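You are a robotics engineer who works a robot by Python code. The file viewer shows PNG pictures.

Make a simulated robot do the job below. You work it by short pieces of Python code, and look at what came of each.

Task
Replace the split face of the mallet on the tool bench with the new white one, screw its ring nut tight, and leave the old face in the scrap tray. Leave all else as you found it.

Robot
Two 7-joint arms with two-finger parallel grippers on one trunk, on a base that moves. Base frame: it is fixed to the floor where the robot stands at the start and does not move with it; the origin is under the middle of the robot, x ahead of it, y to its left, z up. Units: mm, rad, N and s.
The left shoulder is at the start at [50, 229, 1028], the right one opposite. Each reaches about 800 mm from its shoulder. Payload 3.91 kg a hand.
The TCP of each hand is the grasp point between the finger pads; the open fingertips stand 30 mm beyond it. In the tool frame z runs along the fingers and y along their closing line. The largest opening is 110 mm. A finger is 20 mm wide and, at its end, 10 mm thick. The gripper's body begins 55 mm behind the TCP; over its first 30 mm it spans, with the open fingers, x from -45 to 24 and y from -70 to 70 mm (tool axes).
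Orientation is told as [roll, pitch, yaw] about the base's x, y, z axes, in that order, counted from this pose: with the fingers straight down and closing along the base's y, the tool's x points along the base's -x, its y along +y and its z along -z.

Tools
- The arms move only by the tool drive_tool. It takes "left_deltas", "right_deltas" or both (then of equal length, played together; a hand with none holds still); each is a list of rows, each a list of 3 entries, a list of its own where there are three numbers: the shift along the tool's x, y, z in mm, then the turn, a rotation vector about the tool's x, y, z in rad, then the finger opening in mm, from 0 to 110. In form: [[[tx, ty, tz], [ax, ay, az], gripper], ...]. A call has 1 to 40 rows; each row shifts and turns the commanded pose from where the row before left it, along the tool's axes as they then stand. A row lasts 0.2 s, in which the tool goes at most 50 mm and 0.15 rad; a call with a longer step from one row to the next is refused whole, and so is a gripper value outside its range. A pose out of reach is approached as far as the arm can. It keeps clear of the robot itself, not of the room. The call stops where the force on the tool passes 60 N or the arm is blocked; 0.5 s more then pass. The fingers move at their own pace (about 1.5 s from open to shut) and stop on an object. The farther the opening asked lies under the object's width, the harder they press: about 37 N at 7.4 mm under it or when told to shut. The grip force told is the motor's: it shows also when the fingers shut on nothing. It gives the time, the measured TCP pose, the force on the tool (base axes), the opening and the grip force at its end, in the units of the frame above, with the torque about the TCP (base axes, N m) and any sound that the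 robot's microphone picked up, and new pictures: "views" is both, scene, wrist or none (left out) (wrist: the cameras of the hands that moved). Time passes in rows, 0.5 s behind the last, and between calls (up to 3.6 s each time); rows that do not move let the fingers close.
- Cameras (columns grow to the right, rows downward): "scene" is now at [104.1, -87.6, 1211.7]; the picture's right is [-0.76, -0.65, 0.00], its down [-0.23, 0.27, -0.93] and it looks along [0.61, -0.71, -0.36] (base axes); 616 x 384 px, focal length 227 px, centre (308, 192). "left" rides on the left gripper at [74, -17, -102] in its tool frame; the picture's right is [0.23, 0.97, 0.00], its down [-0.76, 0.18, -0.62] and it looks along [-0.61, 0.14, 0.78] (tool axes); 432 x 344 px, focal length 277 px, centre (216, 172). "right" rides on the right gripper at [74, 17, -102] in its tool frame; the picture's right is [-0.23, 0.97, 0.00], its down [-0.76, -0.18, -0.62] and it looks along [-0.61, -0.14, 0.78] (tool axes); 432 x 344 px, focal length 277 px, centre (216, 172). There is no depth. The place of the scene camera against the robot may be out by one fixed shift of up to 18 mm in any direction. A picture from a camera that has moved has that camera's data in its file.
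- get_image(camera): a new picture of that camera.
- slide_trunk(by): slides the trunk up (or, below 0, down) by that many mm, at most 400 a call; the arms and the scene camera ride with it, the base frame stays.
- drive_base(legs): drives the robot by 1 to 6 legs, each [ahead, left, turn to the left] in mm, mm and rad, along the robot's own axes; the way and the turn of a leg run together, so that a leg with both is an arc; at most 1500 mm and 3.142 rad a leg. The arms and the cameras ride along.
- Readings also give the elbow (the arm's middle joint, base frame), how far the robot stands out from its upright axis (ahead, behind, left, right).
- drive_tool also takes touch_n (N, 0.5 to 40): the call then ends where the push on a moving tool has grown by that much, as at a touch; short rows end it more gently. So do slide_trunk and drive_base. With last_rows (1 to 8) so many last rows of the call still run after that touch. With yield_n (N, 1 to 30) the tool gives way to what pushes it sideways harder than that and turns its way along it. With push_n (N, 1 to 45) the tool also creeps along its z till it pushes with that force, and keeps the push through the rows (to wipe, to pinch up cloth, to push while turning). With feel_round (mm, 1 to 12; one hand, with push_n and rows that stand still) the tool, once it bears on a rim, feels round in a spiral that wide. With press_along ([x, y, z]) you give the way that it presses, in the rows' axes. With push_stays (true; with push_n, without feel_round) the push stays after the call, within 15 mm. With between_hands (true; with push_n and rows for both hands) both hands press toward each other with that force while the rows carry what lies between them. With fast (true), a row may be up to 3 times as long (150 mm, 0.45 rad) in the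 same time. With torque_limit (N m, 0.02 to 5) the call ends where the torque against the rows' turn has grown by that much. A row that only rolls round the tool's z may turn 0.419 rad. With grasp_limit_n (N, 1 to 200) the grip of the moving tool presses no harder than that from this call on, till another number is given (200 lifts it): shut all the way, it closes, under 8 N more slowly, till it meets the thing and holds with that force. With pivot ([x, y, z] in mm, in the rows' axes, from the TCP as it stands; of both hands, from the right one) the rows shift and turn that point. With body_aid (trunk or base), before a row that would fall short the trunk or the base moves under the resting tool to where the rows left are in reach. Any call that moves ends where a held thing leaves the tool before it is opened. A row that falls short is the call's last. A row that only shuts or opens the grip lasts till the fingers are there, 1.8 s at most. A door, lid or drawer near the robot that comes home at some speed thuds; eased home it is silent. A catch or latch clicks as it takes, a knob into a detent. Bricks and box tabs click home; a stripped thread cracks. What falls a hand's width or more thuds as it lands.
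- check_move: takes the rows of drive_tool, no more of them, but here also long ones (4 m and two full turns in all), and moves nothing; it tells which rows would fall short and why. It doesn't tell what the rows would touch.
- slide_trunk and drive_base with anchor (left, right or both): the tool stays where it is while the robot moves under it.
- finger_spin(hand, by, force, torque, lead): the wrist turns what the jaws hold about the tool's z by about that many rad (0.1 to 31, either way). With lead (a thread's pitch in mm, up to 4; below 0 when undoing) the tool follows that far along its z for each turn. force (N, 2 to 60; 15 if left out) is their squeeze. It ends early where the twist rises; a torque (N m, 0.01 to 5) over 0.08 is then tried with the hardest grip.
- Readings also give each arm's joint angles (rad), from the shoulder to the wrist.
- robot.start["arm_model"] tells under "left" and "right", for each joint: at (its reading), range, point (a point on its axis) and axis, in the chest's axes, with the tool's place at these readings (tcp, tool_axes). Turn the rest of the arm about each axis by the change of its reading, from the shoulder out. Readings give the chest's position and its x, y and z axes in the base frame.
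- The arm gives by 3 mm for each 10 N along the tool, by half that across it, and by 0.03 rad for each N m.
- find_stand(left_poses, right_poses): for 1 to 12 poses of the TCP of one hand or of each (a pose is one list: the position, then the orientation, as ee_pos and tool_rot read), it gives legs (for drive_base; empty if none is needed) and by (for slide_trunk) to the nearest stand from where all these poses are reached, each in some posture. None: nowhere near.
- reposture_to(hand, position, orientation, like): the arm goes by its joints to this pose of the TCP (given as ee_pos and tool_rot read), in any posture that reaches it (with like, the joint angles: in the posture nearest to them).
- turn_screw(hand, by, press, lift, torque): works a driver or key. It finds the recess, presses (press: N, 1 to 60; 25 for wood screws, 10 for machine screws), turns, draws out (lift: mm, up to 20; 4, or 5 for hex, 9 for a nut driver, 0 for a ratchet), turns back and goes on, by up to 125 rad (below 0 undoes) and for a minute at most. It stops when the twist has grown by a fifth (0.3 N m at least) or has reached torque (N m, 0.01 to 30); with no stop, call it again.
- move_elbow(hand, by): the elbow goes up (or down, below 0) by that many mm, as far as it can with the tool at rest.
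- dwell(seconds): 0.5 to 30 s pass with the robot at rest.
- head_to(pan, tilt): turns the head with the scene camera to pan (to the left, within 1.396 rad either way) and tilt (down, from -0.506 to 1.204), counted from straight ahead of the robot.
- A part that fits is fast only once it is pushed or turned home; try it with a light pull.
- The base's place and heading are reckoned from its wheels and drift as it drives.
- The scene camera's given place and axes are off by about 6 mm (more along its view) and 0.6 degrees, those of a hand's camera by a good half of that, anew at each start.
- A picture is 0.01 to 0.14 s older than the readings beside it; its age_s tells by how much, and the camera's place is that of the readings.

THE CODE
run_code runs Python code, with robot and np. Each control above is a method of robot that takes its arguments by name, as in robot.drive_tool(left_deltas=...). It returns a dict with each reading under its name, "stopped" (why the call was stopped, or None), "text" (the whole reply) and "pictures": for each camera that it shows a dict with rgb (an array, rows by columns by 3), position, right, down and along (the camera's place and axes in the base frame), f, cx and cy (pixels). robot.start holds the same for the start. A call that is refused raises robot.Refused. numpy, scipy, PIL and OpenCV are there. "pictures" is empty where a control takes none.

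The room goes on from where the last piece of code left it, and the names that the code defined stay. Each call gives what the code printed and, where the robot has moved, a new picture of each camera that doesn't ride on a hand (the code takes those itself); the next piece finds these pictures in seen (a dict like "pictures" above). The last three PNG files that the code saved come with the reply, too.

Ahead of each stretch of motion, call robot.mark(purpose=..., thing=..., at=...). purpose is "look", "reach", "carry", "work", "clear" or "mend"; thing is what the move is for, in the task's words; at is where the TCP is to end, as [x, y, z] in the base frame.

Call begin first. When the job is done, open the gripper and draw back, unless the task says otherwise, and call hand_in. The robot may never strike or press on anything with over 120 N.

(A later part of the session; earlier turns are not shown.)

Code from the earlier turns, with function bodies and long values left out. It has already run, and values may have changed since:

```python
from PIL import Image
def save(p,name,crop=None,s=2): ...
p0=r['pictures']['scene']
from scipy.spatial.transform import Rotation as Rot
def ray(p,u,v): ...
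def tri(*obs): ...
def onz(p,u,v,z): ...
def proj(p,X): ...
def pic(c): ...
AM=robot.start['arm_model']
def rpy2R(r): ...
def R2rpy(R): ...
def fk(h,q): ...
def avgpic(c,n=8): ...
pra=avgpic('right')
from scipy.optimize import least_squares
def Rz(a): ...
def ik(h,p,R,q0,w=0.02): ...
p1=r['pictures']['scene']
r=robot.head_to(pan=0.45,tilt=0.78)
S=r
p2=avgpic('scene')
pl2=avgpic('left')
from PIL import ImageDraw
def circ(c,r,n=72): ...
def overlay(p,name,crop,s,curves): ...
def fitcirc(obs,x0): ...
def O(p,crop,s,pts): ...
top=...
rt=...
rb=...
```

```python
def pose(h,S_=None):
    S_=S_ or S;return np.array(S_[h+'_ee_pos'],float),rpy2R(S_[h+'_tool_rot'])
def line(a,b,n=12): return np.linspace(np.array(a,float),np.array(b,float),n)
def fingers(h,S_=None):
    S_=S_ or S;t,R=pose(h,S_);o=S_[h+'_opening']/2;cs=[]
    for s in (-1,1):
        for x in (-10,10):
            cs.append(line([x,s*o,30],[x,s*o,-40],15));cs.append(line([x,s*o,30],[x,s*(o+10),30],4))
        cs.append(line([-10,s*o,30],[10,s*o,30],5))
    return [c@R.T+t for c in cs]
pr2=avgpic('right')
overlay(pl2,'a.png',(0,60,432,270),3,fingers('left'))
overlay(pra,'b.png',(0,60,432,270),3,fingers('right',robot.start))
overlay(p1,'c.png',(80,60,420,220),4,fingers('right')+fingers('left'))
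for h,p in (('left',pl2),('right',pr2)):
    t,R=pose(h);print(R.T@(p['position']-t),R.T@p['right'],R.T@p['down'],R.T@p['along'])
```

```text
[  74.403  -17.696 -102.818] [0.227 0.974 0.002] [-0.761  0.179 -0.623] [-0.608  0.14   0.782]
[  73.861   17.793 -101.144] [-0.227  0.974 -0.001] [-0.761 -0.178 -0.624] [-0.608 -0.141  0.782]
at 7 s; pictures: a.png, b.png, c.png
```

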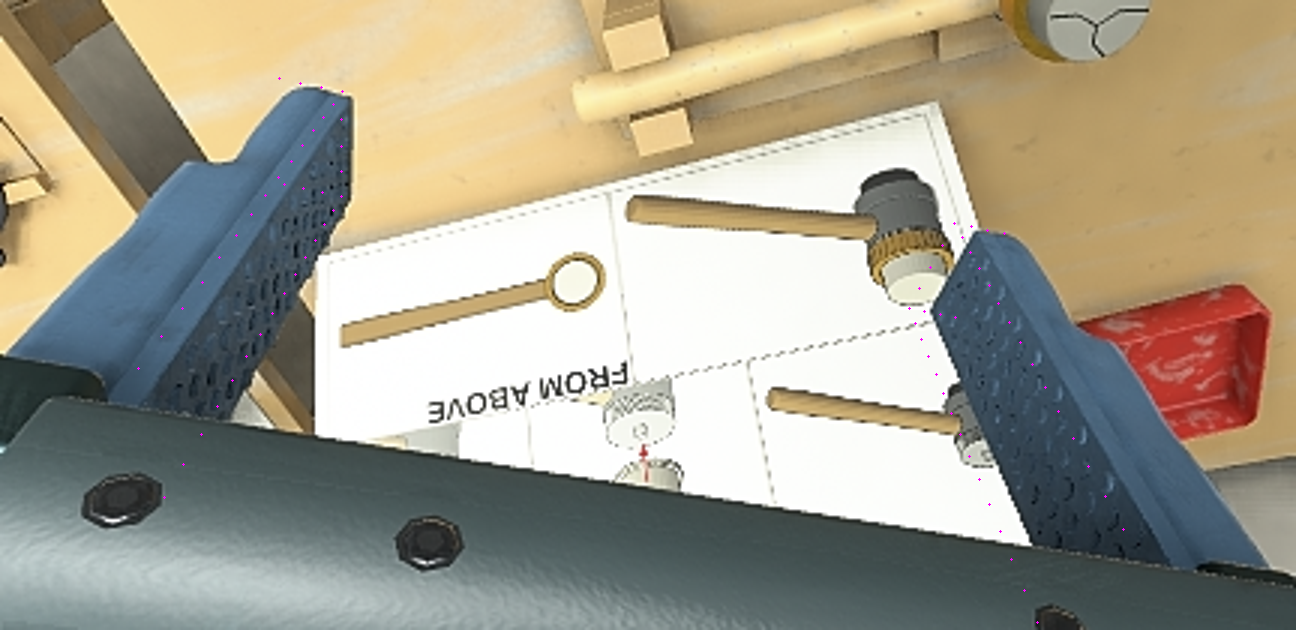

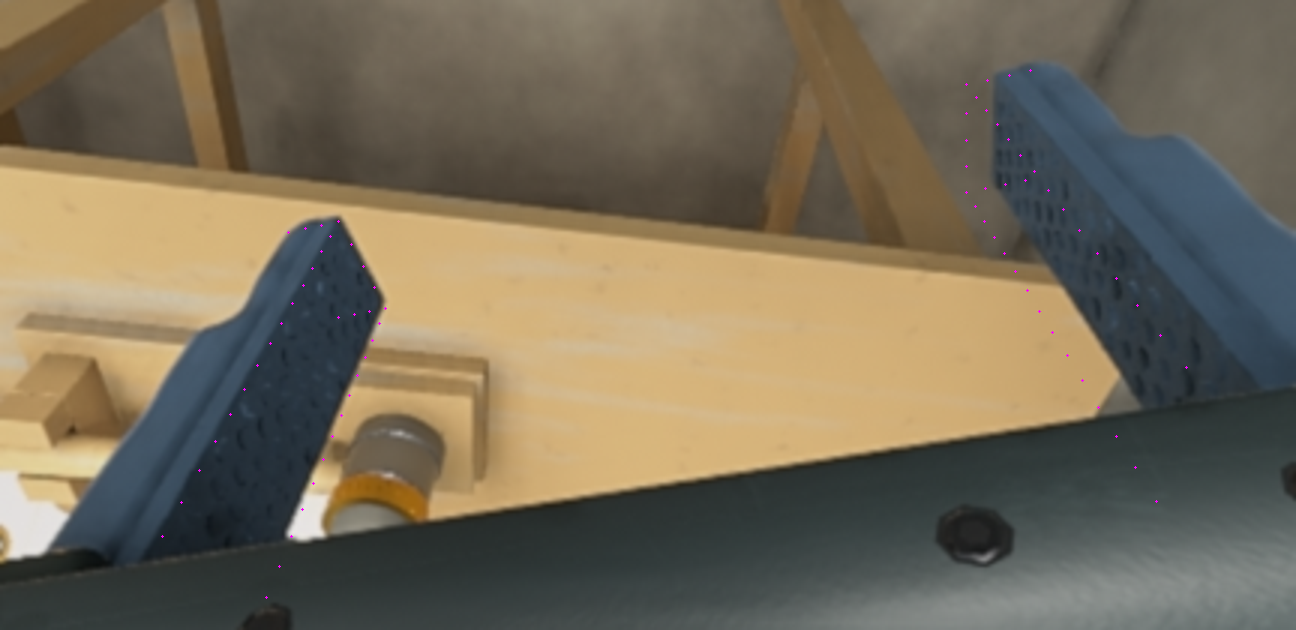

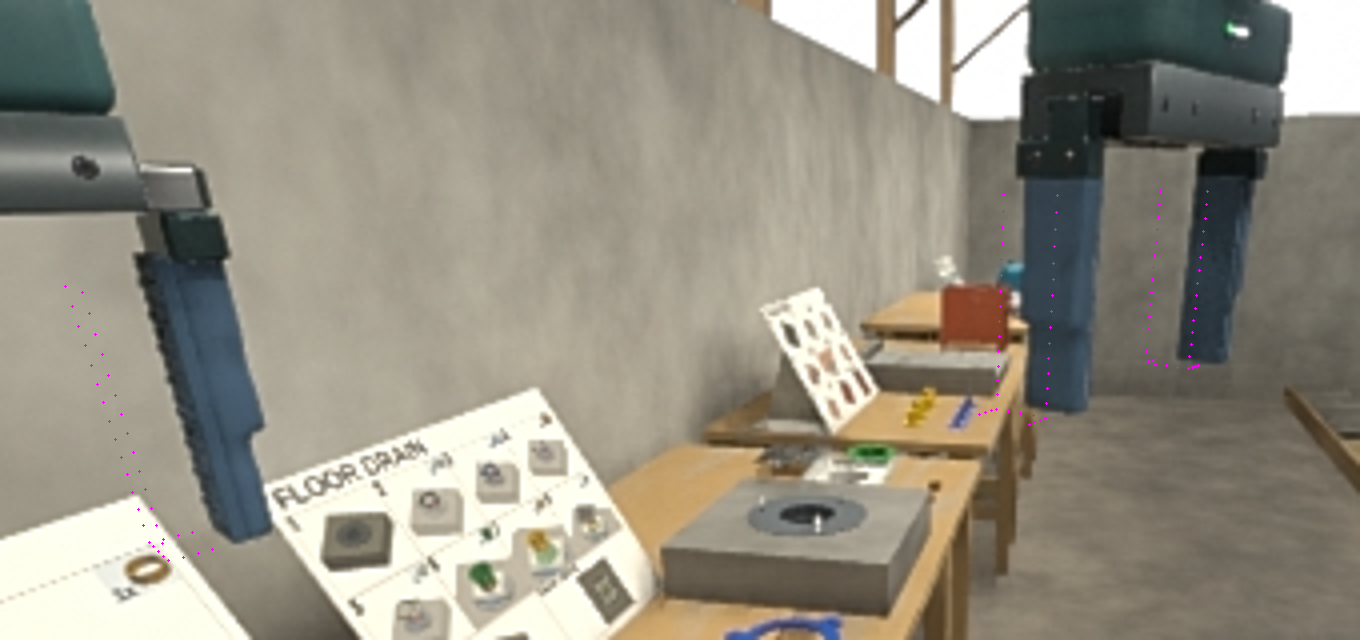

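```python
HD=-0.854
def corr_scene(p,x,hd=HD):
    q=dict(p);q['position']=p['position']+Rz(hd)@x[:3]
    C=np.c_[p['right'],p['down'],p['along']]@Rot.from_rotvec(x[3:6]).as_matrix()
    q['right'],q['down'],q['along']=C.T;return q
def corr_hand(p,x):
    q=dict(p);C=np.c_[p['right'],p['down'],p['along']];q['position']=p['position']+C@x[:3]
    C=C@Rot.from_rotvec(x[3:6]).as_matrix();q['right'],q['down'],q['along']=C.T;return q
tl,Rl=pose('left');tr,Rr=pose('right');S1=S
pairs=[((344.5,192.1),(365.8,68.8)),((344.7,194.4),(366.3,63.6)),((300+215/11,170+838/11),(374.7,3.5)),((300+735/11,170+812/11),(310.2,22.8)),((671/2.5,372/2.5),(828/2,309/2)),((1143/2.5,615/2.5),(384/2,104/2))]
def f(x):
    a=corr_scene(p1,x[:6]);b=corr_scene(p2,x[:6]);c=corr_hand(pl2,x[6:12]);res=[]
    res+=list(proj(a,tl+Rl@[0,-61,30])-(140,193))+list(proj(a,tr+Rr@[0,61,30])-(344,161.8))+list(proj(a,tr+Rr@[0,-61,30])-(381,150))+list(proj(b,tl+Rl@[0,61,30])-(525.2,45.2))
    for s_,l_ in pairs:
        X,_=tri((b,*s_),(c,*l_));res+=list(proj(b,X)-s_)+list(proj(c,X)-l_)
    o=55+x[12]
    for T,uv in [([10,-o,30],(353/3,60+98/3)),([-10,-o,30],(353/3,60+198/3)),([10,o,30],(977/3,60+232/3)),([-10,o,30],(932/3,60+312/3))]:
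        res+=list(proj(c,tl+Rl@T)-uv)
    return np.r_[res,x[:3]/12,x[3:6]/0.008,x[6:9]/2,x[9:12]/0.005,x[12]/2]
s=least_squares(f,np.zeros(13));print(s.x,s.fun.round(1));XS=s.x[:6];XL=s.x[6:12]
b=corr_scene(p2,XS);c=corr_hand(pl2,XL);a0=corr_scene(p0,XS,0)
top=fitcirc(O(b,(300,170),11,[(360,255),(490,175),(625,275),(500,365),(400,330),(590,345)])+O(c,(300,0),10,[(490,690),(540,560),(720,466),(835,580),(780,725),(600,803)]),[525,-618,985,20]);print(top)
rt=fitcirc(O(b,(300,170),11,[(305,345),(350,435),(480,482),(600,455),(655,375),(325,285),(635,318)])+O(c,(300,0),10,[(380,640),(440,480),(560,385),(680,362),(800,425),(420,765),(520,806)]),[525,-618,965,26]);print(rt)
rb=fitcirc(O(b,(300,170),11,[(320,490),(390,545),(480,562),(570,540),(615,505)])+O(c,(300,0),10,[(340,590),(370,490),(450,400),(540,345),(620,330)]),[525,-618,950,26]);print(rb)
for s_,l_ in pairs: print(tri((b,*s_),(c,*l_)))
print('card BL',tri((b,875/2.5,508/2.5),(c,625/2,187/2)))
print('card TL',tri((b,882/2.5,161/2.5),(a0,295,129)))
print('card TR',tri((b,1368/2.5,156/2.5),(a0,376,125)))
print('white',tri((b,458/2.5,497/2.5),(a0,200,221)))
print('bench FR',tri((corr_scene(p1,XS),538/2,562/2),(c,33/2,65/2)))
```

```text
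[12.127 14.041 -5.118  0.002  0.008  0.001 -4.714 -1.403 -3.006 -0.006
  0.008  0.002  2.337] [ 0.6 -1.3  0.5 -1.4  0.6 -1.9 -1.2  1.1 -0.4 -0.7 -0.8 -0.7 -0.3 -0.4
 -0.5 -0.4 -0.3 -0.4 -0.4 -0.4 -0.2 -0.3 -0.3 -0.3  1.9  2.6  4.   2.7
 -0.  -0.  -0.   0.   0.1 -0.2 -0.4  0.5 -0.  -0.6 -0.5  0.1  1.   1.2
 -0.4  0.2  1.   0.1 -2.4 -0.7 -1.5 -1.1  1.7  0.4  1.2]
(array([ 536.022, -622.145,  991.794,   20.818]), np.float64(1.8299963637723877))
(array([ 535.835, -622.617,  972.526,   27.761]), np.float64(1.2044648856617108))
(array([ 535.935, -621.76 ,  952.767,   26.715]), np.float64(1.5104943627753435))
(array([ 541.014, -624.632,  991.874]), [1.4, 1.4])
(array([ 535.276, -621.994,  992.066]), [0.9, 0.9])
(array([ 508.642, -566.243,  906.886]), [0.9, 0.9])
(array([ 479.831, -648.133,  904.975]), [0.7, 0.7])
(array([ 830.338, -571.309,  905.053]), [8.6, 8.6])
(array([ 416.205, -815.869,  884.147]), [0.1, 0.1])
card BL (array([ 596.6  , -687.052,  880.183]), [0.1, 0.1])
card TL (array([ 757.3  , -753.862, 1118.389]), [1.1, 1.1])
card TR (array([  615.829, -1182.929,  1114.161]), [5.6, 5.6])
white (array([ 772.673, -335.275,  870.646]), [0.3, 0.3])
bench FR (array([  233.568, -1030.411,   860.727]), [0.7, 0.7])
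at 7 s; pictures: none, as the robot has not moved
```

```python
pairs.pop(4);pairs.append(((875/2.5,508/2.5),(625/2,187/2)))
s=least_squares(f,np.zeros(13));print(s.x,s.fun.round(1));XS=s.x[:6];XL=s.x[6:12]
b=corr_scene(p2,XS);c=corr_hand(pl2,XL);a0=corr_scene(p0,XS,0)
top=fitcirc(O(b,(300,170),11,[(360,255),(490,175),(625,275),(500,365),(400,330),(590,345)])+O(c,(300,0),10,[(490,690),(540,560),(720,466),(835,580),(780,725),(600,803)]),[525,-618,985,20]);print(top)
rt=fitcirc(O(b,(300,170),11,[(305,345),(350,435),(480,482),(600,455),(655,375),(325,285),(635,318)])+O(c,(300,0),10,[(380,640),(440,480),(560,385),(680,362),(800,425),(420,765),(520,806)]),[525,-618,965,26]);print(rt)
rb=fitcirc(O(b,(300,170),11,[(320,490),(390,545),(480,562),(570,540),(615,505)])+O(c,(300,0),10,[(340,590),(370,490),(450,400),(540,345),(620,330)]),[525,-618,950,26]);print(rb)
for s_,l_ in pairs: print(tri((b,*s_),(c,*l_)))
print('bench FR',tri((corr_scene(p1,XS),538/2,562/2),(c,33/2,65/2)))
print('tray',[onz(b,u/2.5,v/2.5,856) for u,v in [(677,396),(803,389)]],[onz(b,u/2.5,v/2.5,888) for u,v in [(671,372),(804,365),(670,323),(790,318)]])
print('white',onz(b,465/2.5,515/2.5,858))
save(p2,'a.png',(160,110,340,230),7)
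```

```text
[ 7.956 11.668 -4.101  0.003 -0.003 -0.001 -3.242 -1.39  -0.532 -0.004
  0.001  0.001  1.378] [ 0.9 -0.9 -0.6 -0.6  0.5 -1.2 -1.4  0.3 -0.1 -0.1 -0.2 -0.1  0.1  0.1
  0.1  0.1 -0.  -0.1 -0.1 -0.   0.  -0.  -0.   0.   0.4  0.4  0.4  0.5
  0.5  0.6  0.7  0.7  0.  -0.5 -0.3  0.6  0.1 -0.9 -0.6  0.4  0.7  1.
 -0.3  0.3 -0.4 -0.1 -1.6 -0.7 -0.3 -0.7  0.1  0.2  0.7]
(array([ 540.198, -622.858,  983.469,   21.155]), np.float64(0.6508650005274816))
(array([ 540.37 , -622.869,  963.449,   28.532]), np.float64(0.8692181824702345))
(array([ 540.907, -622.262,  944.047,   28.304]), np.float64(0.5525751049348813))
(array([ 545.538, -625.149,  983.272]), [0.3, 0.3])
(array([ 539.632, -622.467,  983.521]), [0.1, 0.1])
(array([ 513.325, -565.249,  893.68 ]), [0.2, 0.2])
(array([ 482.905, -649.145,  893.987]), [0.0, 0.0])
(array([ 417.57 , -819.538,  874.801]), [1.0, 1.0])
(array([ 603.473, -688.894,  867.103]), [1.8, 1.8])
bench FR (array([  233.918, -1027.952,   864.797]), [2.4, 2.4])
tray [array([ 866.63 , -569.669,  856.   ]), array([ 820.153, -715.552,  856.   ])] [array([ 871.055, -567.559,  888.   ]), array([ 823.388, -717.008,  888.   ]), array([ 982.033, -597.675,  888.   ]), array([ 932.23 , -748.087,  888.   ])]
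white [ 758.199 -327.901  858.   ]
at 7 s; pictures: a.png
```

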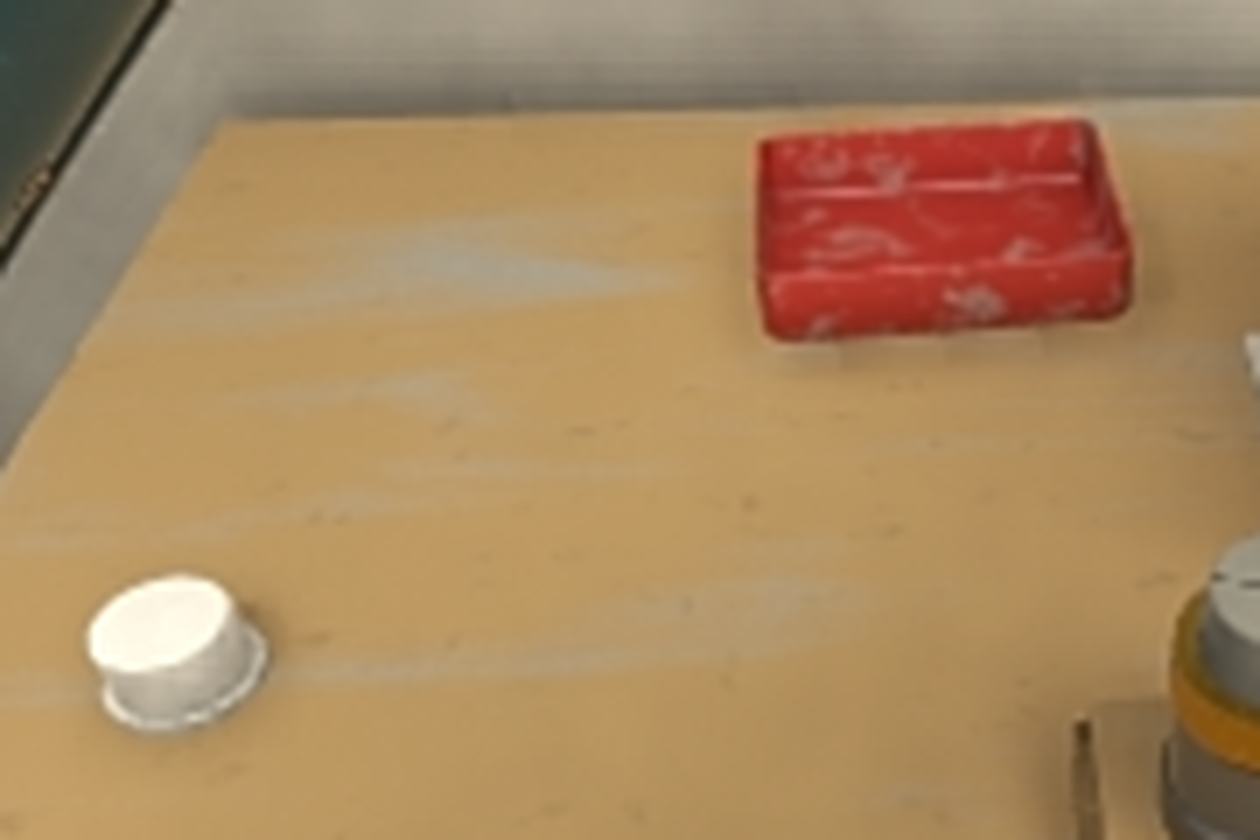

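```python
from scipy.spatial.transform import Slerp
def rows_for(h,pts,rpy=None,op=None,step=40,S_=None,smooth=True,nmin=1,rstep=0.12):
    S_=S_ or S;t,R=pose(h,S_)
    P=np.vstack([t]+[np.array(p,float) for p in pts])
    if len(P)>2:
        for _ in range(4):
            Q=[P[0]]
            for i in range(len(P)-1):
                if i>0:Q.append(.75*P[i]+.25*P[i+1])
                if i<len(P)-2:Q.append(.25*P[i]+.75*P[i+1])
            P=np.array(Q+[P[-1]])
    L=np.r_[0,np.cumsum(np.linalg.norm(np.diff(P,axis=0),axis=1))+1e-9]
    R1=R if rpy is None else (rpy2R(rpy) if np.ndim(rpy)==1 else rpy)
    rv=Rot.from_matrix(R.T@R1).as_rotvec()
    k=1.25 if smooth else 1
    n=int(max(nmin,np.ceil(k*L[-1]/step),np.ceil(k*np.linalg.norm(rv)/rstep)))
    u=np.linspace(0,1,n+1)
    if smooth:u=0.5*u+0.5*(3*u**2-2*u**3)
    rows=[];tp,Rp=t,R
    for ui in u[1:]:
        tn=np.array([np.interp(ui*L[-1],L,P[:,j]) for j in range(3)]);Rn=R@Rot.from_rotvec(rv*ui).as_matrix()
        rows.append([(Rp.T@(tn-tp)).tolist(),Rot.from_matrix(Rp.T@Rn).as_rotvec().tolist(),float(op)]);tp,Rp=tn,Rn
    return rows
def rep(r,hs=('left','right')):
    print('stopped:',r['stopped'],'clock',r['clock'],'chest',r['chest position'])
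    for h in hs: print(h,r[h+'_ee_pos'],r[h+'_tool_rot'],'F',r[h+'_ft_force'],'T',r[h+'_ft_torque'],'op',r[h+'_opening'],r[h+'_grip_force'],'q',r[h+'_joint angles'],'el',r[h+'_elbow'])
    known=('clock','left_','right_','trunk travel','robot x','stands out','chest','head pan')
    for ln in r['text'].split('\n'):
        if not ln.startswith(known) or 'mean' in ln: print('  >',ln)
def drive(**k):
    global S
    r=robot.drive_tool(**k);S=r;rep(r,[h for h in ('left','right') if h+'_deltas' in k]);return r
rowsL=rows_for('left',[[625,-400,1090]],[0,0,-0.36],70)
print(len(rowsL),robot.check_move(left_deltas=rowsL)['text'])
ch=np.array(S['chest position']);Rb=Rz(HD)
for z in (1070,975):
  for q0 in ([1.9,0.3,1.7,1.3,1.3,1.5,-1],[1.9,0.3,1.7,1.3,-1.3,1.5,-1],[1.6,0.2,-1.7,1.3,-1.3,1.5,-1]):
    q,e,el=ik('right',Rb.T@(np.array([540,-623,z])-ch),Rb.T@rpy2R([0,0,-1.9]),np.array(q0));print(z,q,e,Rb@el+ch)
```

```text
15 every row is in reach
1070 [ 1.711 -0.401  2.566  0.035  1.452  2.007 -1.477] 98.73653167680597 [ 317.693 -730.848 1151.37 ]
1070 [ 0.699 -0.401 -0.884  1.944  2.862  2.007 -1.285] 27.810060738909666 [ 270.574 -639.786  922.045]
1070 [ 2.036 -0.129 -1.705  1.272 -1.073  1.532 -0.736] 0.011841357187378148 [ 268.779 -752.984 1261.903]
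975 [ 1.493 -0.401  2.566  0.035  1.36   2.007 -1.563] 84.0173798495672 [ 316.575 -729.566 1088.283]
975 [ 1.493 -0.401  2.566  0.035  1.36   2.007 -1.563] 84.01480903833519 [ 316.575 -729.566 1088.282]
975 [ 1.809 -0.117 -1.724  1.365 -1.3    1.446 -0.649] 0.00991847824999438 [ 281.611 -773.57  1196.871]
at 7 s; pictures: scene
```

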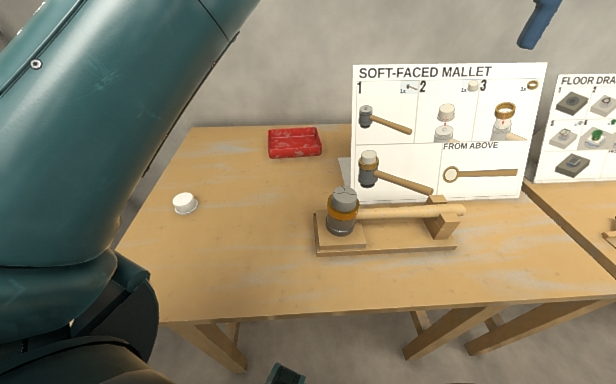

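```python
rowsR=rows_for('right',[[540,-623,1060]],[0,0,-1.9],80,nmin=20)
rowsL=rows_for('left',[[625,-400,1090]],[0,0,-0.36],70)
rowsL+= [[[0,0,0],[0,0,0],70]]*(len(rowsR)-len(rowsL))
print(len(rowsR),robot.check_move(left_deltas=rowsL,right_deltas=rowsR)['text'])
qa=np.array(S['right_joint angles']);qb=np.array([2.0,-0.129,-1.705,1.272,-1.073,1.532,-0.736])
for u in np.linspace(0,1,9):
    t,R,P,_=fk('right',qa+(qb-qa)*u);print((Rb@t+ch).round(),(Rb@R[:,2]).round(2),(Rb@P[3]+ch).round())
```

```text
20 right hand would fall short: row 12, 13, 14, 15, 16, 17, 18, 19, 20 (row 12: joint 2 at its end (1 is at the shoulder); short by 24.0 mm and 0.035 rad; the last pose is in reach with the trunk moved by 50.0 mm; with body_aid the robot looks for a place from which the rows are in reach)
[  63. -863. 1266.] [-0. -0. -1.] [-162. -722. 1315.]
[  38. -908. 1212.] [ 0.3   0.14 -0.94] [-197. -753. 1231.]
[  69. -940. 1149.] [ 0.5   0.3  -0.81] [-185. -794. 1150.]
[ 152. -949. 1103.] [ 0.56  0.47 -0.68] [-132. -840. 1093.]
[ 263. -922. 1086.] [ 0.5   0.61 -0.62] [ -48. -877. 1071.]
[ 372. -858. 1090.] [ 0.35  0.67 -0.65] [  49. -894. 1087.]
[ 457. -768. 1094.] [ 0.18  0.61 -0.77] [ 142. -880. 1134.]
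[ 509. -680. 1083.] [ 0.04  0.39 -0.92] [ 219. -833. 1195.]
[ 538. -621. 1057.] [-0.02  0.03 -1.  ] [ 272. -757. 1252.]
at 7 s; pictures: scene
```

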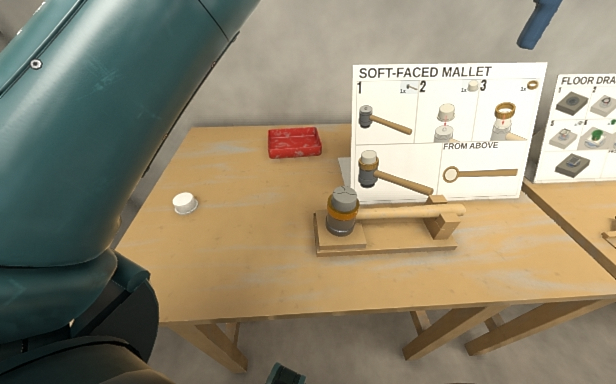

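```python
rowsL=rows_for('left',[[625,-400,1090]],[0,0,-0.36],70)
robot.mark(purpose='reach',thing='split face of the mallet',at=[625,-400,1090])
drive(left_deltas=rowsL,right_deltas=[[[0,0,0],[0,0,0],80]]*len(rowsL))
if S['stopped'] is None:
    robot.mark(purpose='reach',thing='ring nut',at=[540,-623,1060])
    S=robot.reposture_to(hand='right',position=[540,-623,1060],orientation=[0,0,-1.9],like=qb.tolist());rep(S)
S2=S
pr3=avgpic('right');pl3=avgpic('left');p3=avgpic('scene');save(pr3,'a.png',None,3);save(pl3,'b.png');save(p3,'c.png')
```

```text
stopped: None clock 10.4 chest [183.8, -397.6, 1127.1]
left [624.7, -398.6, 1090.9] [-0.008, -0.002, -0.363] F [0.3, -0.7, -0.1] T [0.02, -0.02, 0.0] op 70.0 0.0 q [2.272, 1.436, -1.709, 2.241, -1.133, 1.932, -1.77] el [649.5, -120.8, 1166.2]
right [64.4, -862.9, 1266.1] [-0.001, 0.001, -0.855] F [0.4, 0.5, -0.4] T [0.02, 0.03, 0.03] op 80.1 0.0 q [0.272, 2.208, 0.34, 1.71, -0.785, 2.012, -2.793] el [-161.5, -722.3, 1314.4]
  > left joints allow a turn about the tool's z of: [1.222, -4.712]
  > right joints allow a turn about the tool's z of: [6.109, -0.175]
Traceback (most recent call last):
  File "code14", line 7, in <module>
    S=robot.reposture_to(hand='right',position=[540,-623,1060],orientation=[0,0,-1.9],like=qb.tolist());rep(S)
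Refused: it found no way there; nothing moved
at 10 s; pictures: scene
```

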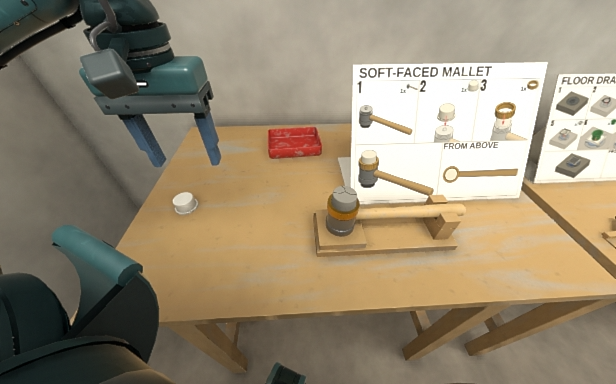

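```python
S2=S;pl3=avgpic('left');p3=avgpic('scene');save(pl3,'b.png')
for pts,yaw in [([[540,-623,1060]],-1.9),([[540,-623,1040]],-1.9),([[540,-623,1040]],-0.9),([[540,-623,975]],-1.9),([[250,-900,1050],[540,-623,1040]],-1.9),([[150,-1000,1000],[400,-850,1030],[540,-623,1040]],-1.9),([[250,-1000,1200],[450,-850,1150],[540,-623,1040]],-1.9)]:
    rr=rows_for('right',pts,[0,0,yaw],80)
    print(pts,yaw,len(rr),robot.check_move(right_deltas=rr)['text'])
print(robot.find_stand(right_poses=[[540,-623,1060,0,0,-1.9]])['text'])
print(robot.find_stand(right_poses=[[540,-623,975,0,0,-1.9]])['text'])
```

```text
[[540, -623, 1060]] -1.9 18 right hand would fall short: row 11, 12, 13, 14, 15, 16, 17, 18 (row 11: joint 2 at its end (1 is at the shoulder); short by 33.0 mm and 0.052 rad; another posture of the arm reaches the last pose; with body_aid the robot looks for a place from which the rows are in reach)
[[540, -623, 1040]] -1.9 19 right hand would fall short: row 11, 12, 13, 14, 15, 16, 17, 18, 19 (row 11: joint 2 at its end (1 is at the shoulder); short by 8.0 mm and 0.017 rad; another posture of the arm reaches the last pose; with body_aid the robot looks for a place from which the rows are in reach)
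[[540, -623, 1040]] -0.9 19 right hand would fall short: row 11, 12, 13, 14, 15, 16, 17, 18, 19 (row 11: joint 2 at its end (1 is at the shoulder); short by 8.0 mm and 0.0 rad; another posture of the arm reaches the last pose; with body_aid the robot looks for a place from which the rows are in reach)
[[540, -623, 975]] -1.9 19 right hand would fall short: row 12, 13, 14, 15, 16, 17, 18, 19 (row 12: joint 1, 2 at its end (1 is at the shoulder); short by 40.0 mm and 0.07 rad; another posture of the arm reaches the last pose; with body_aid the robot looks for a place from which the rows are in reach)
[[250, -900, 1050], [540, -623, 1040]] -1.9 21 right hand would fall short: row 14, 15, 16, 17, 18, 19, 20, 21 (row 14: joint 1, 2 at its end (1 is at the shoulder); short by 32.0 mm and 0.052 rad; another posture of the arm reaches the last pose; with body_aid the robot looks for a place from which the rows are in reach)
[[150, -1000, 1000], [400, -850, 1030], [540, -623, 1040]] -1.9 26 right hand would fall short: row 17, 18, 19, 20, 21, 22, 23, 24, 25, 26 (row 17: joint 1, 2 at its end (1 is at the shoulder); short by 7.0 mm and 0.0 rad; another posture of the arm reaches the last pose; with body_aid the robot looks for a place from which the rows are in reach)
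[[250, -1000, 1200], [450, -850, 1150], [540, -623, 1040]] -1.9 23 right hand would fall short: row 12, 13, 14, 15, 16, 18, 19, 20, 21, 22, 23 (row 12: joint 2 at its end (1 is at the shoulder); short by 28.0 mm and 0.035 rad; another posture of the arm reaches the last pose; with body_aid the robot looks for a place from which the rows are in reach)
legs: [[75.0, 0.0, 0.0]]
by: 0.0
legs: [[0.0, 75.0, 0.0]]
by: 0.0
at 10 s; pictures: scene, b.png
```

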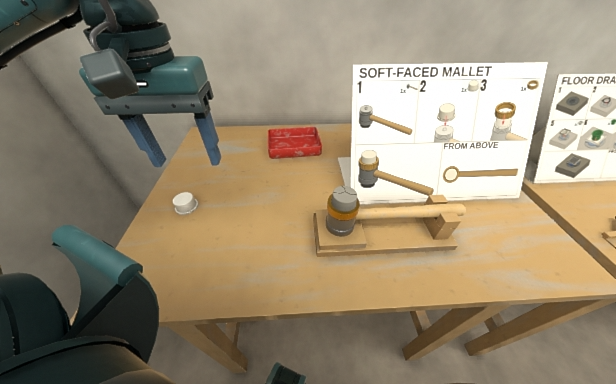

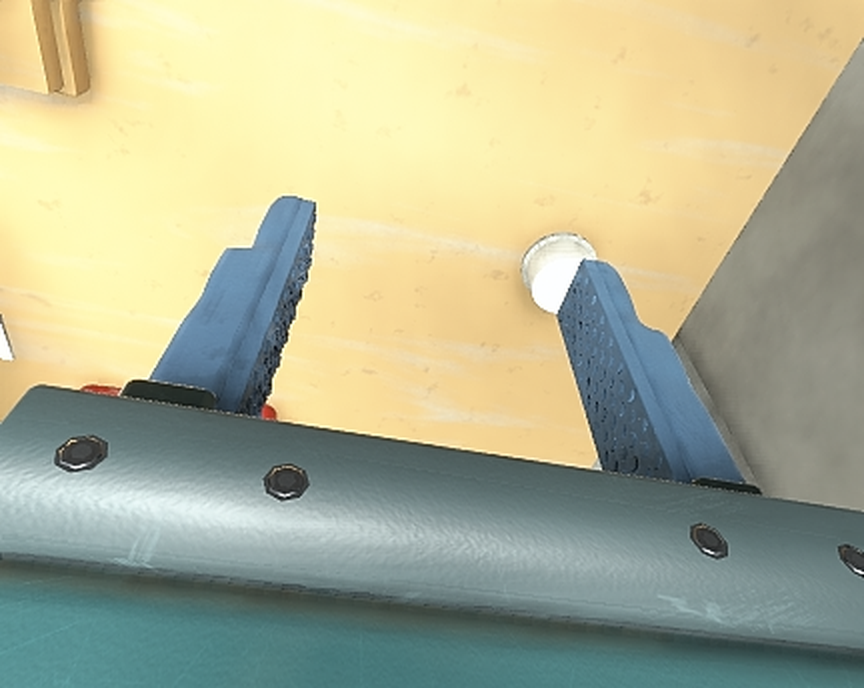

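```python
ch=np.array(S['chest position']);qa=np.array(S['right_joint angles'])
def ikq1(h,p,R,q0,j,val):
    rg=np.array(AM[h]['range'])
    def f(q):
        t,Rt,_,_=fk(h,q);return np.r_[(t-p)/100,Rot.from_matrix(Rt@R.T).as_rotvec(),0.05*(q[j]-val)]
    s=least_squares(f,np.clip(q0,rg[:,0]+1e-3,rg[:,1]-1e-3),bounds=(rg[:,0],rg[:,1]),max_nfev=60);return s.x,np.linalg.norm(s.fun[:3])*100
def dev(qa,qb):
    T=np.array([fk('right',qa+(qb-qa)*u)[0] for u in np.linspace(0,1,21)]);d=T[-1]-T[0]
    s=np.clip((T-T[0])@d/(d@d),0,1);return np.linalg.norm(T-T[0]-np.outer(s,d),axis=1).max().round(),np.linalg.norm(T-T[0]-np.outer(np.linspace(0,1,21),d),axis=1).max().round(),(min(T[0,2],T[-1,2])-T[:,2].min()).round()
for P in ([540,-623,1060],[540,-623,1040],[470,-680,1070],[400,-720,1080],[300,-760,1100]):
    for q1 in (1.4,1.7,2.0,2.3,2.6):
        q,e=ikq1('right',Rb.T@(np.array(P)-ch),Rb.T@rpy2R([0,0,-1.9]),qb,0,q1)
        print(P,q,round(e,1),dev(qa,q),fk('right',q)[2][3].round())
```

```text
[540, -623, 1060] [ 1.538 -0.205 -1.11   1.286 -1.745  2.007 -0.651] 0.0 (np.float64(238.0), np.float64(269.0), np.float64(42.0)) [ 350. -148.   -1.]
[540, -623, 1060] [ 1.7   -0.146 -1.316  1.285 -1.512  1.832 -0.64 ] 0.0 (np.float64(219.0), np.float64(249.0), np.float64(16.0)) [ 351. -165.   44.]
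[540, -623, 1060] [ 2.    -0.125 -1.689  1.285 -1.114  1.535 -0.719] 0.0 (np.float64(187.0), np.float64(216.0), np.float64(0.0)) [ 328. -171.  125.]
[540, -623, 1060] [ 2.3   -0.22  -2.068  1.285 -0.657  1.286 -0.924] 0.0 (np.float64(155.0), np.float64(181.0), np.float64(0.0)) [ 279. -144.  192.]
[540, -623, 1060] [ 2.543 -0.401 -2.401  1.286 -0.156  1.165 -1.219] 0.0 (np.float64(126.0), np.float64(148.0), np.float64(0.0)) [220. -95. 223.]
[540, -623, 1040] [ 1.475 -0.204 -1.107  1.312 -1.803  2.007 -0.654] 0.0 (np.float64(243.0), np.float64(271.0), np.float64(40.0)) [ 349. -149.  -20.]
[540, -623, 1040] [ 1.7   -0.129 -1.385  1.312 -1.488  1.766 -0.635] 0.0 (np.float64(216.0), np.float64(244.0), np.float64(4.0)) [ 352. -170.   43.]
[540, -623, 1040] [ 2.    -0.128 -1.748  1.312 -1.098  1.471 -0.719] 0.0 (np.float64(185.0), np.float64(211.0), np.float64(0.0)) [ 329. -170.  124.]
[540, -623, 1040] [ 2.3   -0.241 -2.12   1.312 -0.629  1.222 -0.935] 0.0 (np.float64(152.0), np.float64(175.0), np.float64(0.0)) [ 278. -138.  190.]
[540, -623, 1040] [ 2.506 -0.401 -2.394  1.312 -0.194  1.117 -1.195] 0.0 (np.float64(127.0), np.float64(147.0), np.float64(0.0)) [228. -95. 217.]
[470, -680, 1070] [ 1.563  0.092 -1.133  1.589 -1.571  2.007 -0.601] 0.0 (np.float64(194.0), np.float64(219.0), np.float64(26.0)) [ 360. -239.    6.]
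[470, -680, 1070] [ 1.7    0.142 -1.297  1.589 -1.432  1.858 -0.612] 0.0 (np.float64(182.0), np.float64(206.0), np.float64(9.0)) [ 356. -254.   45.]
[470, -680, 1070] [ 2.     0.172 -1.65   1.589 -1.148  1.563 -0.697] 0.0 (np.float64(159.0), np.float64(181.0), np.float64(0.0)) [ 331. -262.  127.]
[470, -680, 1070] [ 2.3    0.093 -2.005  1.589 -0.818  1.298 -0.874] 0.0 (np.float64(135.0), np.float64(154.0), np.float64(0.0)) [ 287. -240.  201.]
[470, -680, 1070] [ 2.6   -0.124 -2.382  1.589 -0.319  1.09  -1.22 ] 0.0 (np.float64(108.0), np.float64(122.0), np.float64(0.0)) [ 220. -177.  255.]
[400, -720, 1080] [ 1.587  0.348 -1.12   1.819 -1.435  2.007 -0.591] 0.0 (np.float64(161.0), np.float64(179.0), np.float64(15.0)) [ 347. -318.   13.]
[400, -720, 1080] [ 1.7    0.39  -1.254  1.819 -1.355  1.892 -0.613] 0.0 (np.float64(154.0), np.float64(172.0), np.float64(6.0)) [ 341. -329.   44.]
[400, -720, 1080] [ 2.     0.43  -1.601  1.819 -1.156  1.62  -0.703] 0.0 (np.float64(138.0), np.float64(154.0), np.float64(0.0)) [ 314. -340.  120.]
[400, -720, 1080] [ 2.3    0.372 -1.949  1.819 -0.925  1.368 -0.85 ] 0.0 (np.float64(122.0), np.float64(135.0), np.float64(0.0)) [ 275. -324.  191.]
[400, -720, 1080] [ 2.6    0.19  -2.313  1.819 -0.572  1.128 -1.121] 0.0 (np.float64(103.0), np.float64(111.0), np.float64(0.0)) [ 220. -273.  256.]
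[300, -760, 1100] [ 1.654  0.7   -1.086  2.055 -1.24   2.007 -0.651] 0.0 (np.float64(122.0), np.float64(131.0), np.float64(6.0)) [ 297. -415.   30.]
[300, -760, 1100] [ 1.7    0.717 -1.141  2.054 -1.223  1.97  -0.665] 0.0 (np.float64(120.0), np.float64(130.0), np.float64(5.0)) [ 293. -419.   40.]
[300, -760, 1100] [ 2.     0.774 -1.491  2.054 -1.116  1.754 -0.761] 0.0 (np.float64(113.0), np.float64(123.0), np.float64(0.0)) [ 264. -432.   99.]
[300, -760, 1100] [ 2.3    0.754 -1.839  2.054 -0.997  1.559 -0.871] 0.0 (np.float64(107.0), np.float64(115.0), np.float64(0.0)) [ 232. -427.  155.]
[300, -760, 1100] [ 2.6    0.643 -2.196  2.054 -0.827  1.351 -1.032] 0.0 (np.float64(99.0), np.float64(104.0), np.float64(0.0)) [ 193. -402.  215.]
at 10 s; pictures: none, as the robot has not moved
```

```python
for P,q1 in (([540,-623,1050],2.22),([540,-623,1050],2.35),([505,-650,1060],2.2),([470,-680,1070],2.15),([400,-720,1080],2.1)):
    q,e=ikq1('right',Rb.T@(np.array(P)-ch),Rb.T@rpy2R([0,0,-1.9]),qb,0,q1)
    robot.mark(purpose='reach',thing='ring nut',at=P)
    try:
        S=robot.reposture_to(hand='right',position=P,orientation=[0,0,-1.9],like=q.tolist());rep(S);break
    except robot.Refused as ex: print(P,q1,ex)
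S3=S
pr3=avgpic('right');p3=avgpic('scene');save(pr3,'a.png',None,3);save(p3,'c.png')
```

```text
[540, -623, 1050] 2.22 it found no way there; nothing moved
[540, -623, 1050] 2.35 it found no way there; nothing moved
[505, -650, 1060] 2.2 it found no way there; nothing moved
[470, -680, 1070] 2.15 it found no way there; nothing moved
[400, -720, 1080] 2.1 it found no way there; nothing moved
at 10 s; pictures: scene, a.png, c.png
```

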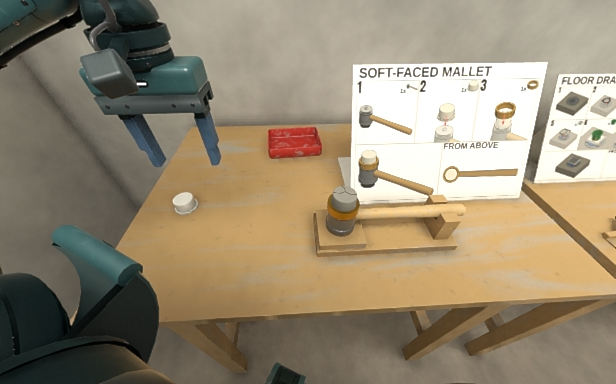

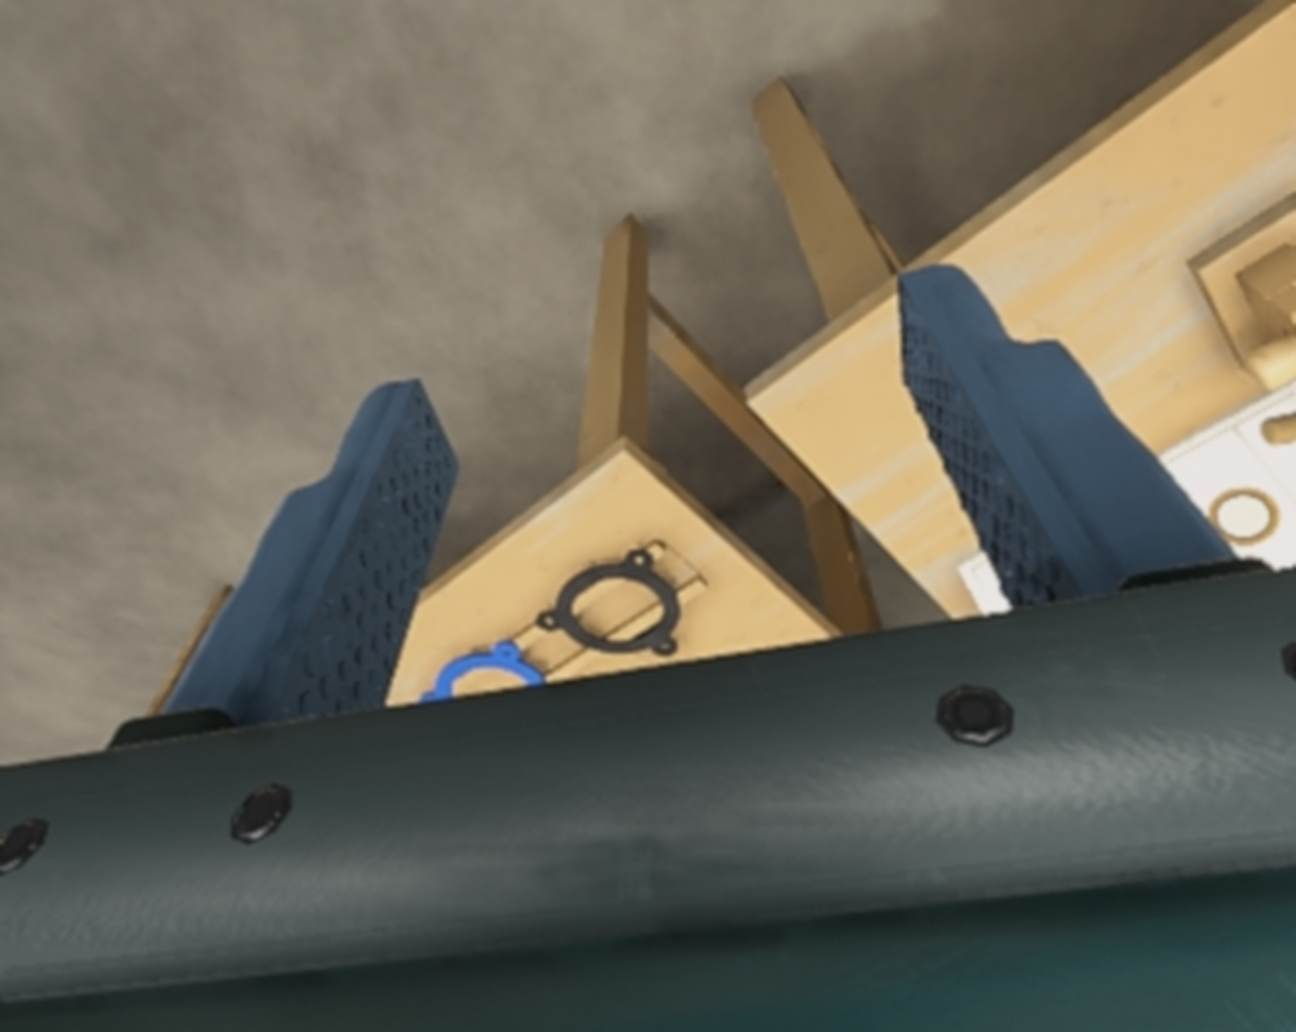

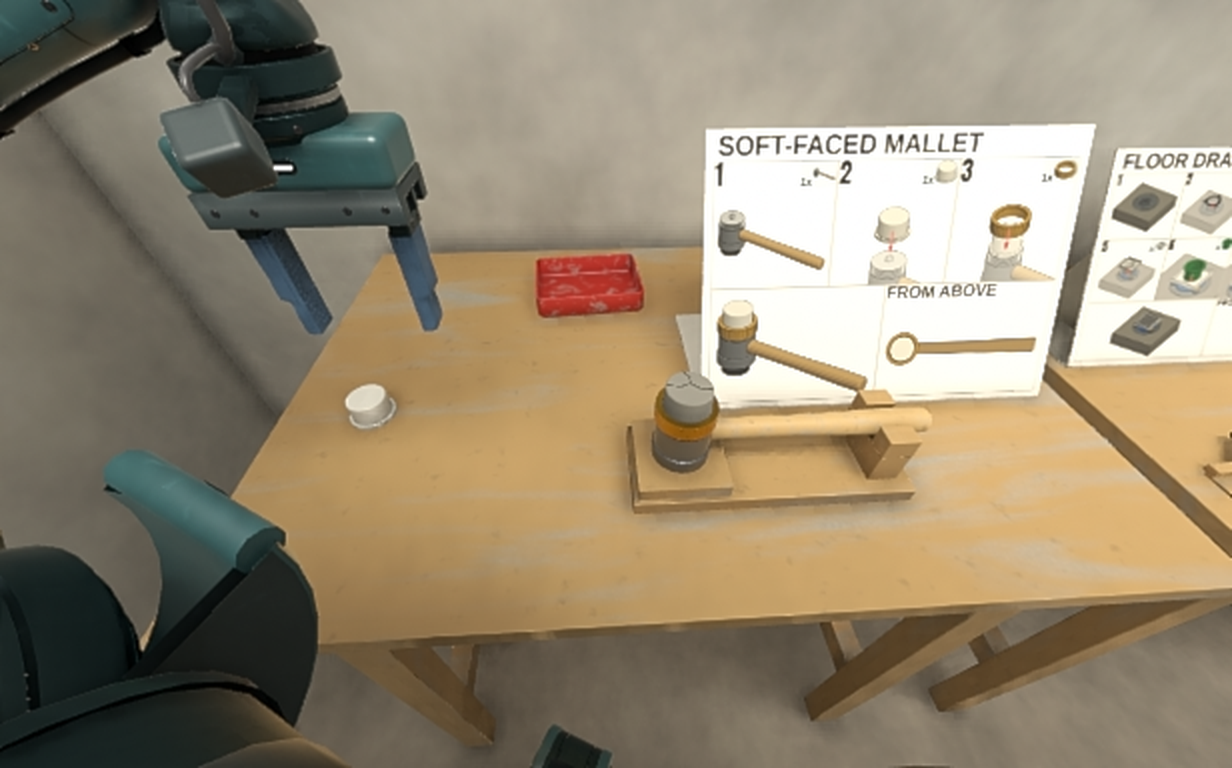

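```python
rr=rows_for('right',[[230,-800,1130]],[0,0,-1.9],80)
t_=robot.check_move(right_deltas=rr)['text'];print(t_)
if 'every row' in t_:
    robot.mark(purpose='reach',thing='ring nut',at=[540,-623,1050])
    drive(right_deltas=rr)
    qa=np.array(S['right_joint angles']);ch=np.array(S['chest position'])
    for P,q1 in (([540,-623,1050],2.05),([540,-623,1050],2.3),([470,-680,1070],2.15),([400,-720,1080],2.1)):
        q,e=ikq1('right',Rb.T@(np.array(P)-ch),Rb.T@rpy2R([0,0,-1.9]),qb,0,q1);print(dev(qa,q))
        try:
            S=robot.reposture_to(hand='right',position=P,orientation=[0,0,-1.9],like=q.tolist());rep(S);break
        except robot.Refused as ex: print(P,q1,ex)
S3=S
pr3=avgpic('right');p3=avgpic('scene');save(pr3,'a.png',None,3)
```

```text
every row is in reach
stopped: None clock 13.1 chest [183.9, -397.7, 1127.3]
right [229.6, -799.4, 1128.0] [-0.002, -0.004, -1.9] F [0.0, 0.5, 0.0] T [-0.01, 0.0, -0.02] op 80.1 0.1 q [-0.208, 2.386, 0.614, 2.087, -0.745, 1.41, -1.302] el [-65.9, -768.1, 1354.3]
  > right joints allow a turn about the tool's z of: [4.363, -1.92]
(np.float64(135.0), np.float64(241.0), np.float64(0.0))
[540, -623, 1050] 2.05 it found no way there; nothing moved
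(np.float64(116.0), np.float64(215.0), np.float64(0.0))
[540, -623, 1050] 2.3 it found no way there; nothing moved
(np.float64(117.0), np.float64(196.0), np.float64(0.0))
[470, -680, 1070] 2.15 it found no way there; nothing moved
(np.float64(112.0), np.float64(171.0), np.float64(0.0))
[400, -720, 1080] 2.1 it found no way there; nothing moved
at 13 s; pictures: scene, a.png
```

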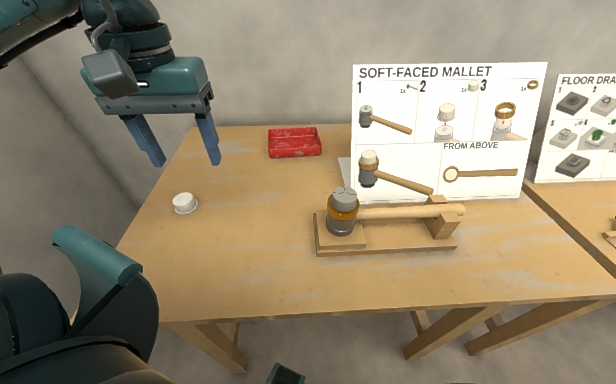

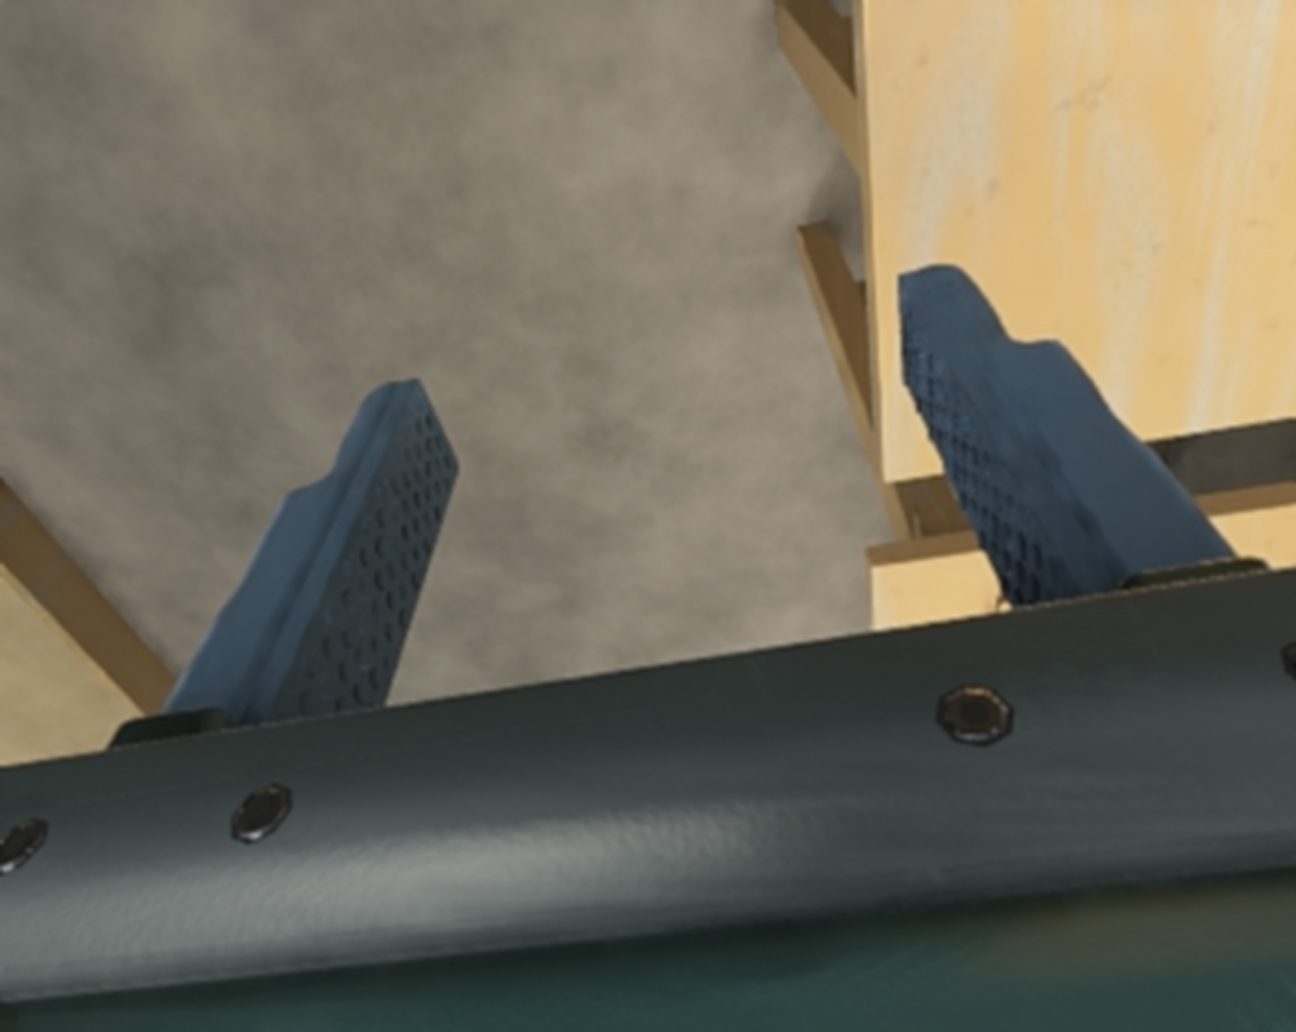

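```python
for P,q1 in (([400,-720,1080],2.1),([230,-800,1128],2.6)):
    q,e=ikq1('right',Rb.T@(np.array(P)-ch),Rb.T@rpy2R([0,0,-1.9]),qb,0,q1);print(q,e)
    for u in np.linspace(0,1,9):
        t,R,Pj,_=fk('right',qa+(q-qa)*u);print((qa+(q-qa)*u).round(2),(Rb@t+ch).round(),round(np.degrees(np.arccos(-R[2,2]))),Pj[3].round(),Pj[5].round())
for P in ([540,-623,1050],[540,-623,1130],[470,-680,1130],[400,-720,1130],[300,-760,1130],[230,-800,1128]):
    for q1 in (2.0,2.3,2.6,2.85):
        q,e=ikq1('right',Rb.T@(np.array(P)-ch),Rb.T@rpy2R([0,0,-1.9]),qb,0,q1)
        print(P,q,round(e,1),dev(qa,q),fk('right',q)[2][3].round())
```

```text
[ 2.1    0.422 -1.717  1.819 -1.086  1.534 -0.743] 1.8601169830893924e-10
[-0.21  2.39  0.61  2.09 -0.74  1.41 -1.3 ] [ 229. -800. 1128.] 0 [ 114. -433.  225.] [ 333. -230.  191.]
[ 0.08  2.14  0.32  2.05 -0.79  1.43 -1.23] [ 177. -850. 1144.] 13 [  55. -487.  174.] [ 314. -337.  202.]
[ 0.37  1.9   0.03  2.02 -0.83  1.44 -1.16] [ 150. -876. 1131.] 26 [  33. -523.  100.] [ 303. -413.  175.]
[ 0.66  1.65 -0.26  1.99 -0.87  1.46 -1.09] [ 165. -883. 1106.] 37 [  54. -538.   27.] [ 319. -442.  130.]
[ 0.95  1.4  -0.55  1.95 -0.92  1.47 -1.02] [ 217. -869. 1089.] 44 [ 110. -533.  -22.] [ 360. -416.   98.]
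[ 1.23  1.16 -0.84  1.92 -0.96  1.49 -0.95] [ 284. -833. 1087.] 45 [ 185. -507.  -33.] [ 403. -344.   94.]
[ 1.52  0.91 -1.13  1.89 -1.    1.5  -0.88] [ 343. -782. 1090.] 37 [ 254. -463.   -1.] [ 423. -243.  114.]
[ 1.81  0.67 -1.43  1.85 -1.04  1.52 -0.81] [ 381. -736. 1087.] 22 [ 298. -405.   64.] [ 413. -137.  136.]
code19:5: RuntimeWarning: invalid value encountered in arccos
  t,R,Pj,_=fk('right',qa+(q-qa)*u);print((qa+(q-qa)*u).round(2),(Rb@t+ch).round(),round(np.degrees(np.arccos(-R[2,2]))),Pj[3].round(),Pj[5].round())
Traceback (most recent call last):
  File "code19", line 5, in <module>
    t,R,Pj,_=fk('right',qa+(q-qa)*u);print((qa+(q-qa)*u).round(2),(Rb@t+ch).round(),round(np.degrees(np.arccos(-R[2,2]))),Pj[3].round(),Pj[5].round())
                                                                                    ~~~~~^^^^^^^^^^^^^^^^^^^^^^^^^^^^^^^^
ValueError: cannot convert float NaN to integer
at 13 s; pictures: none, as the robot has not moved
```

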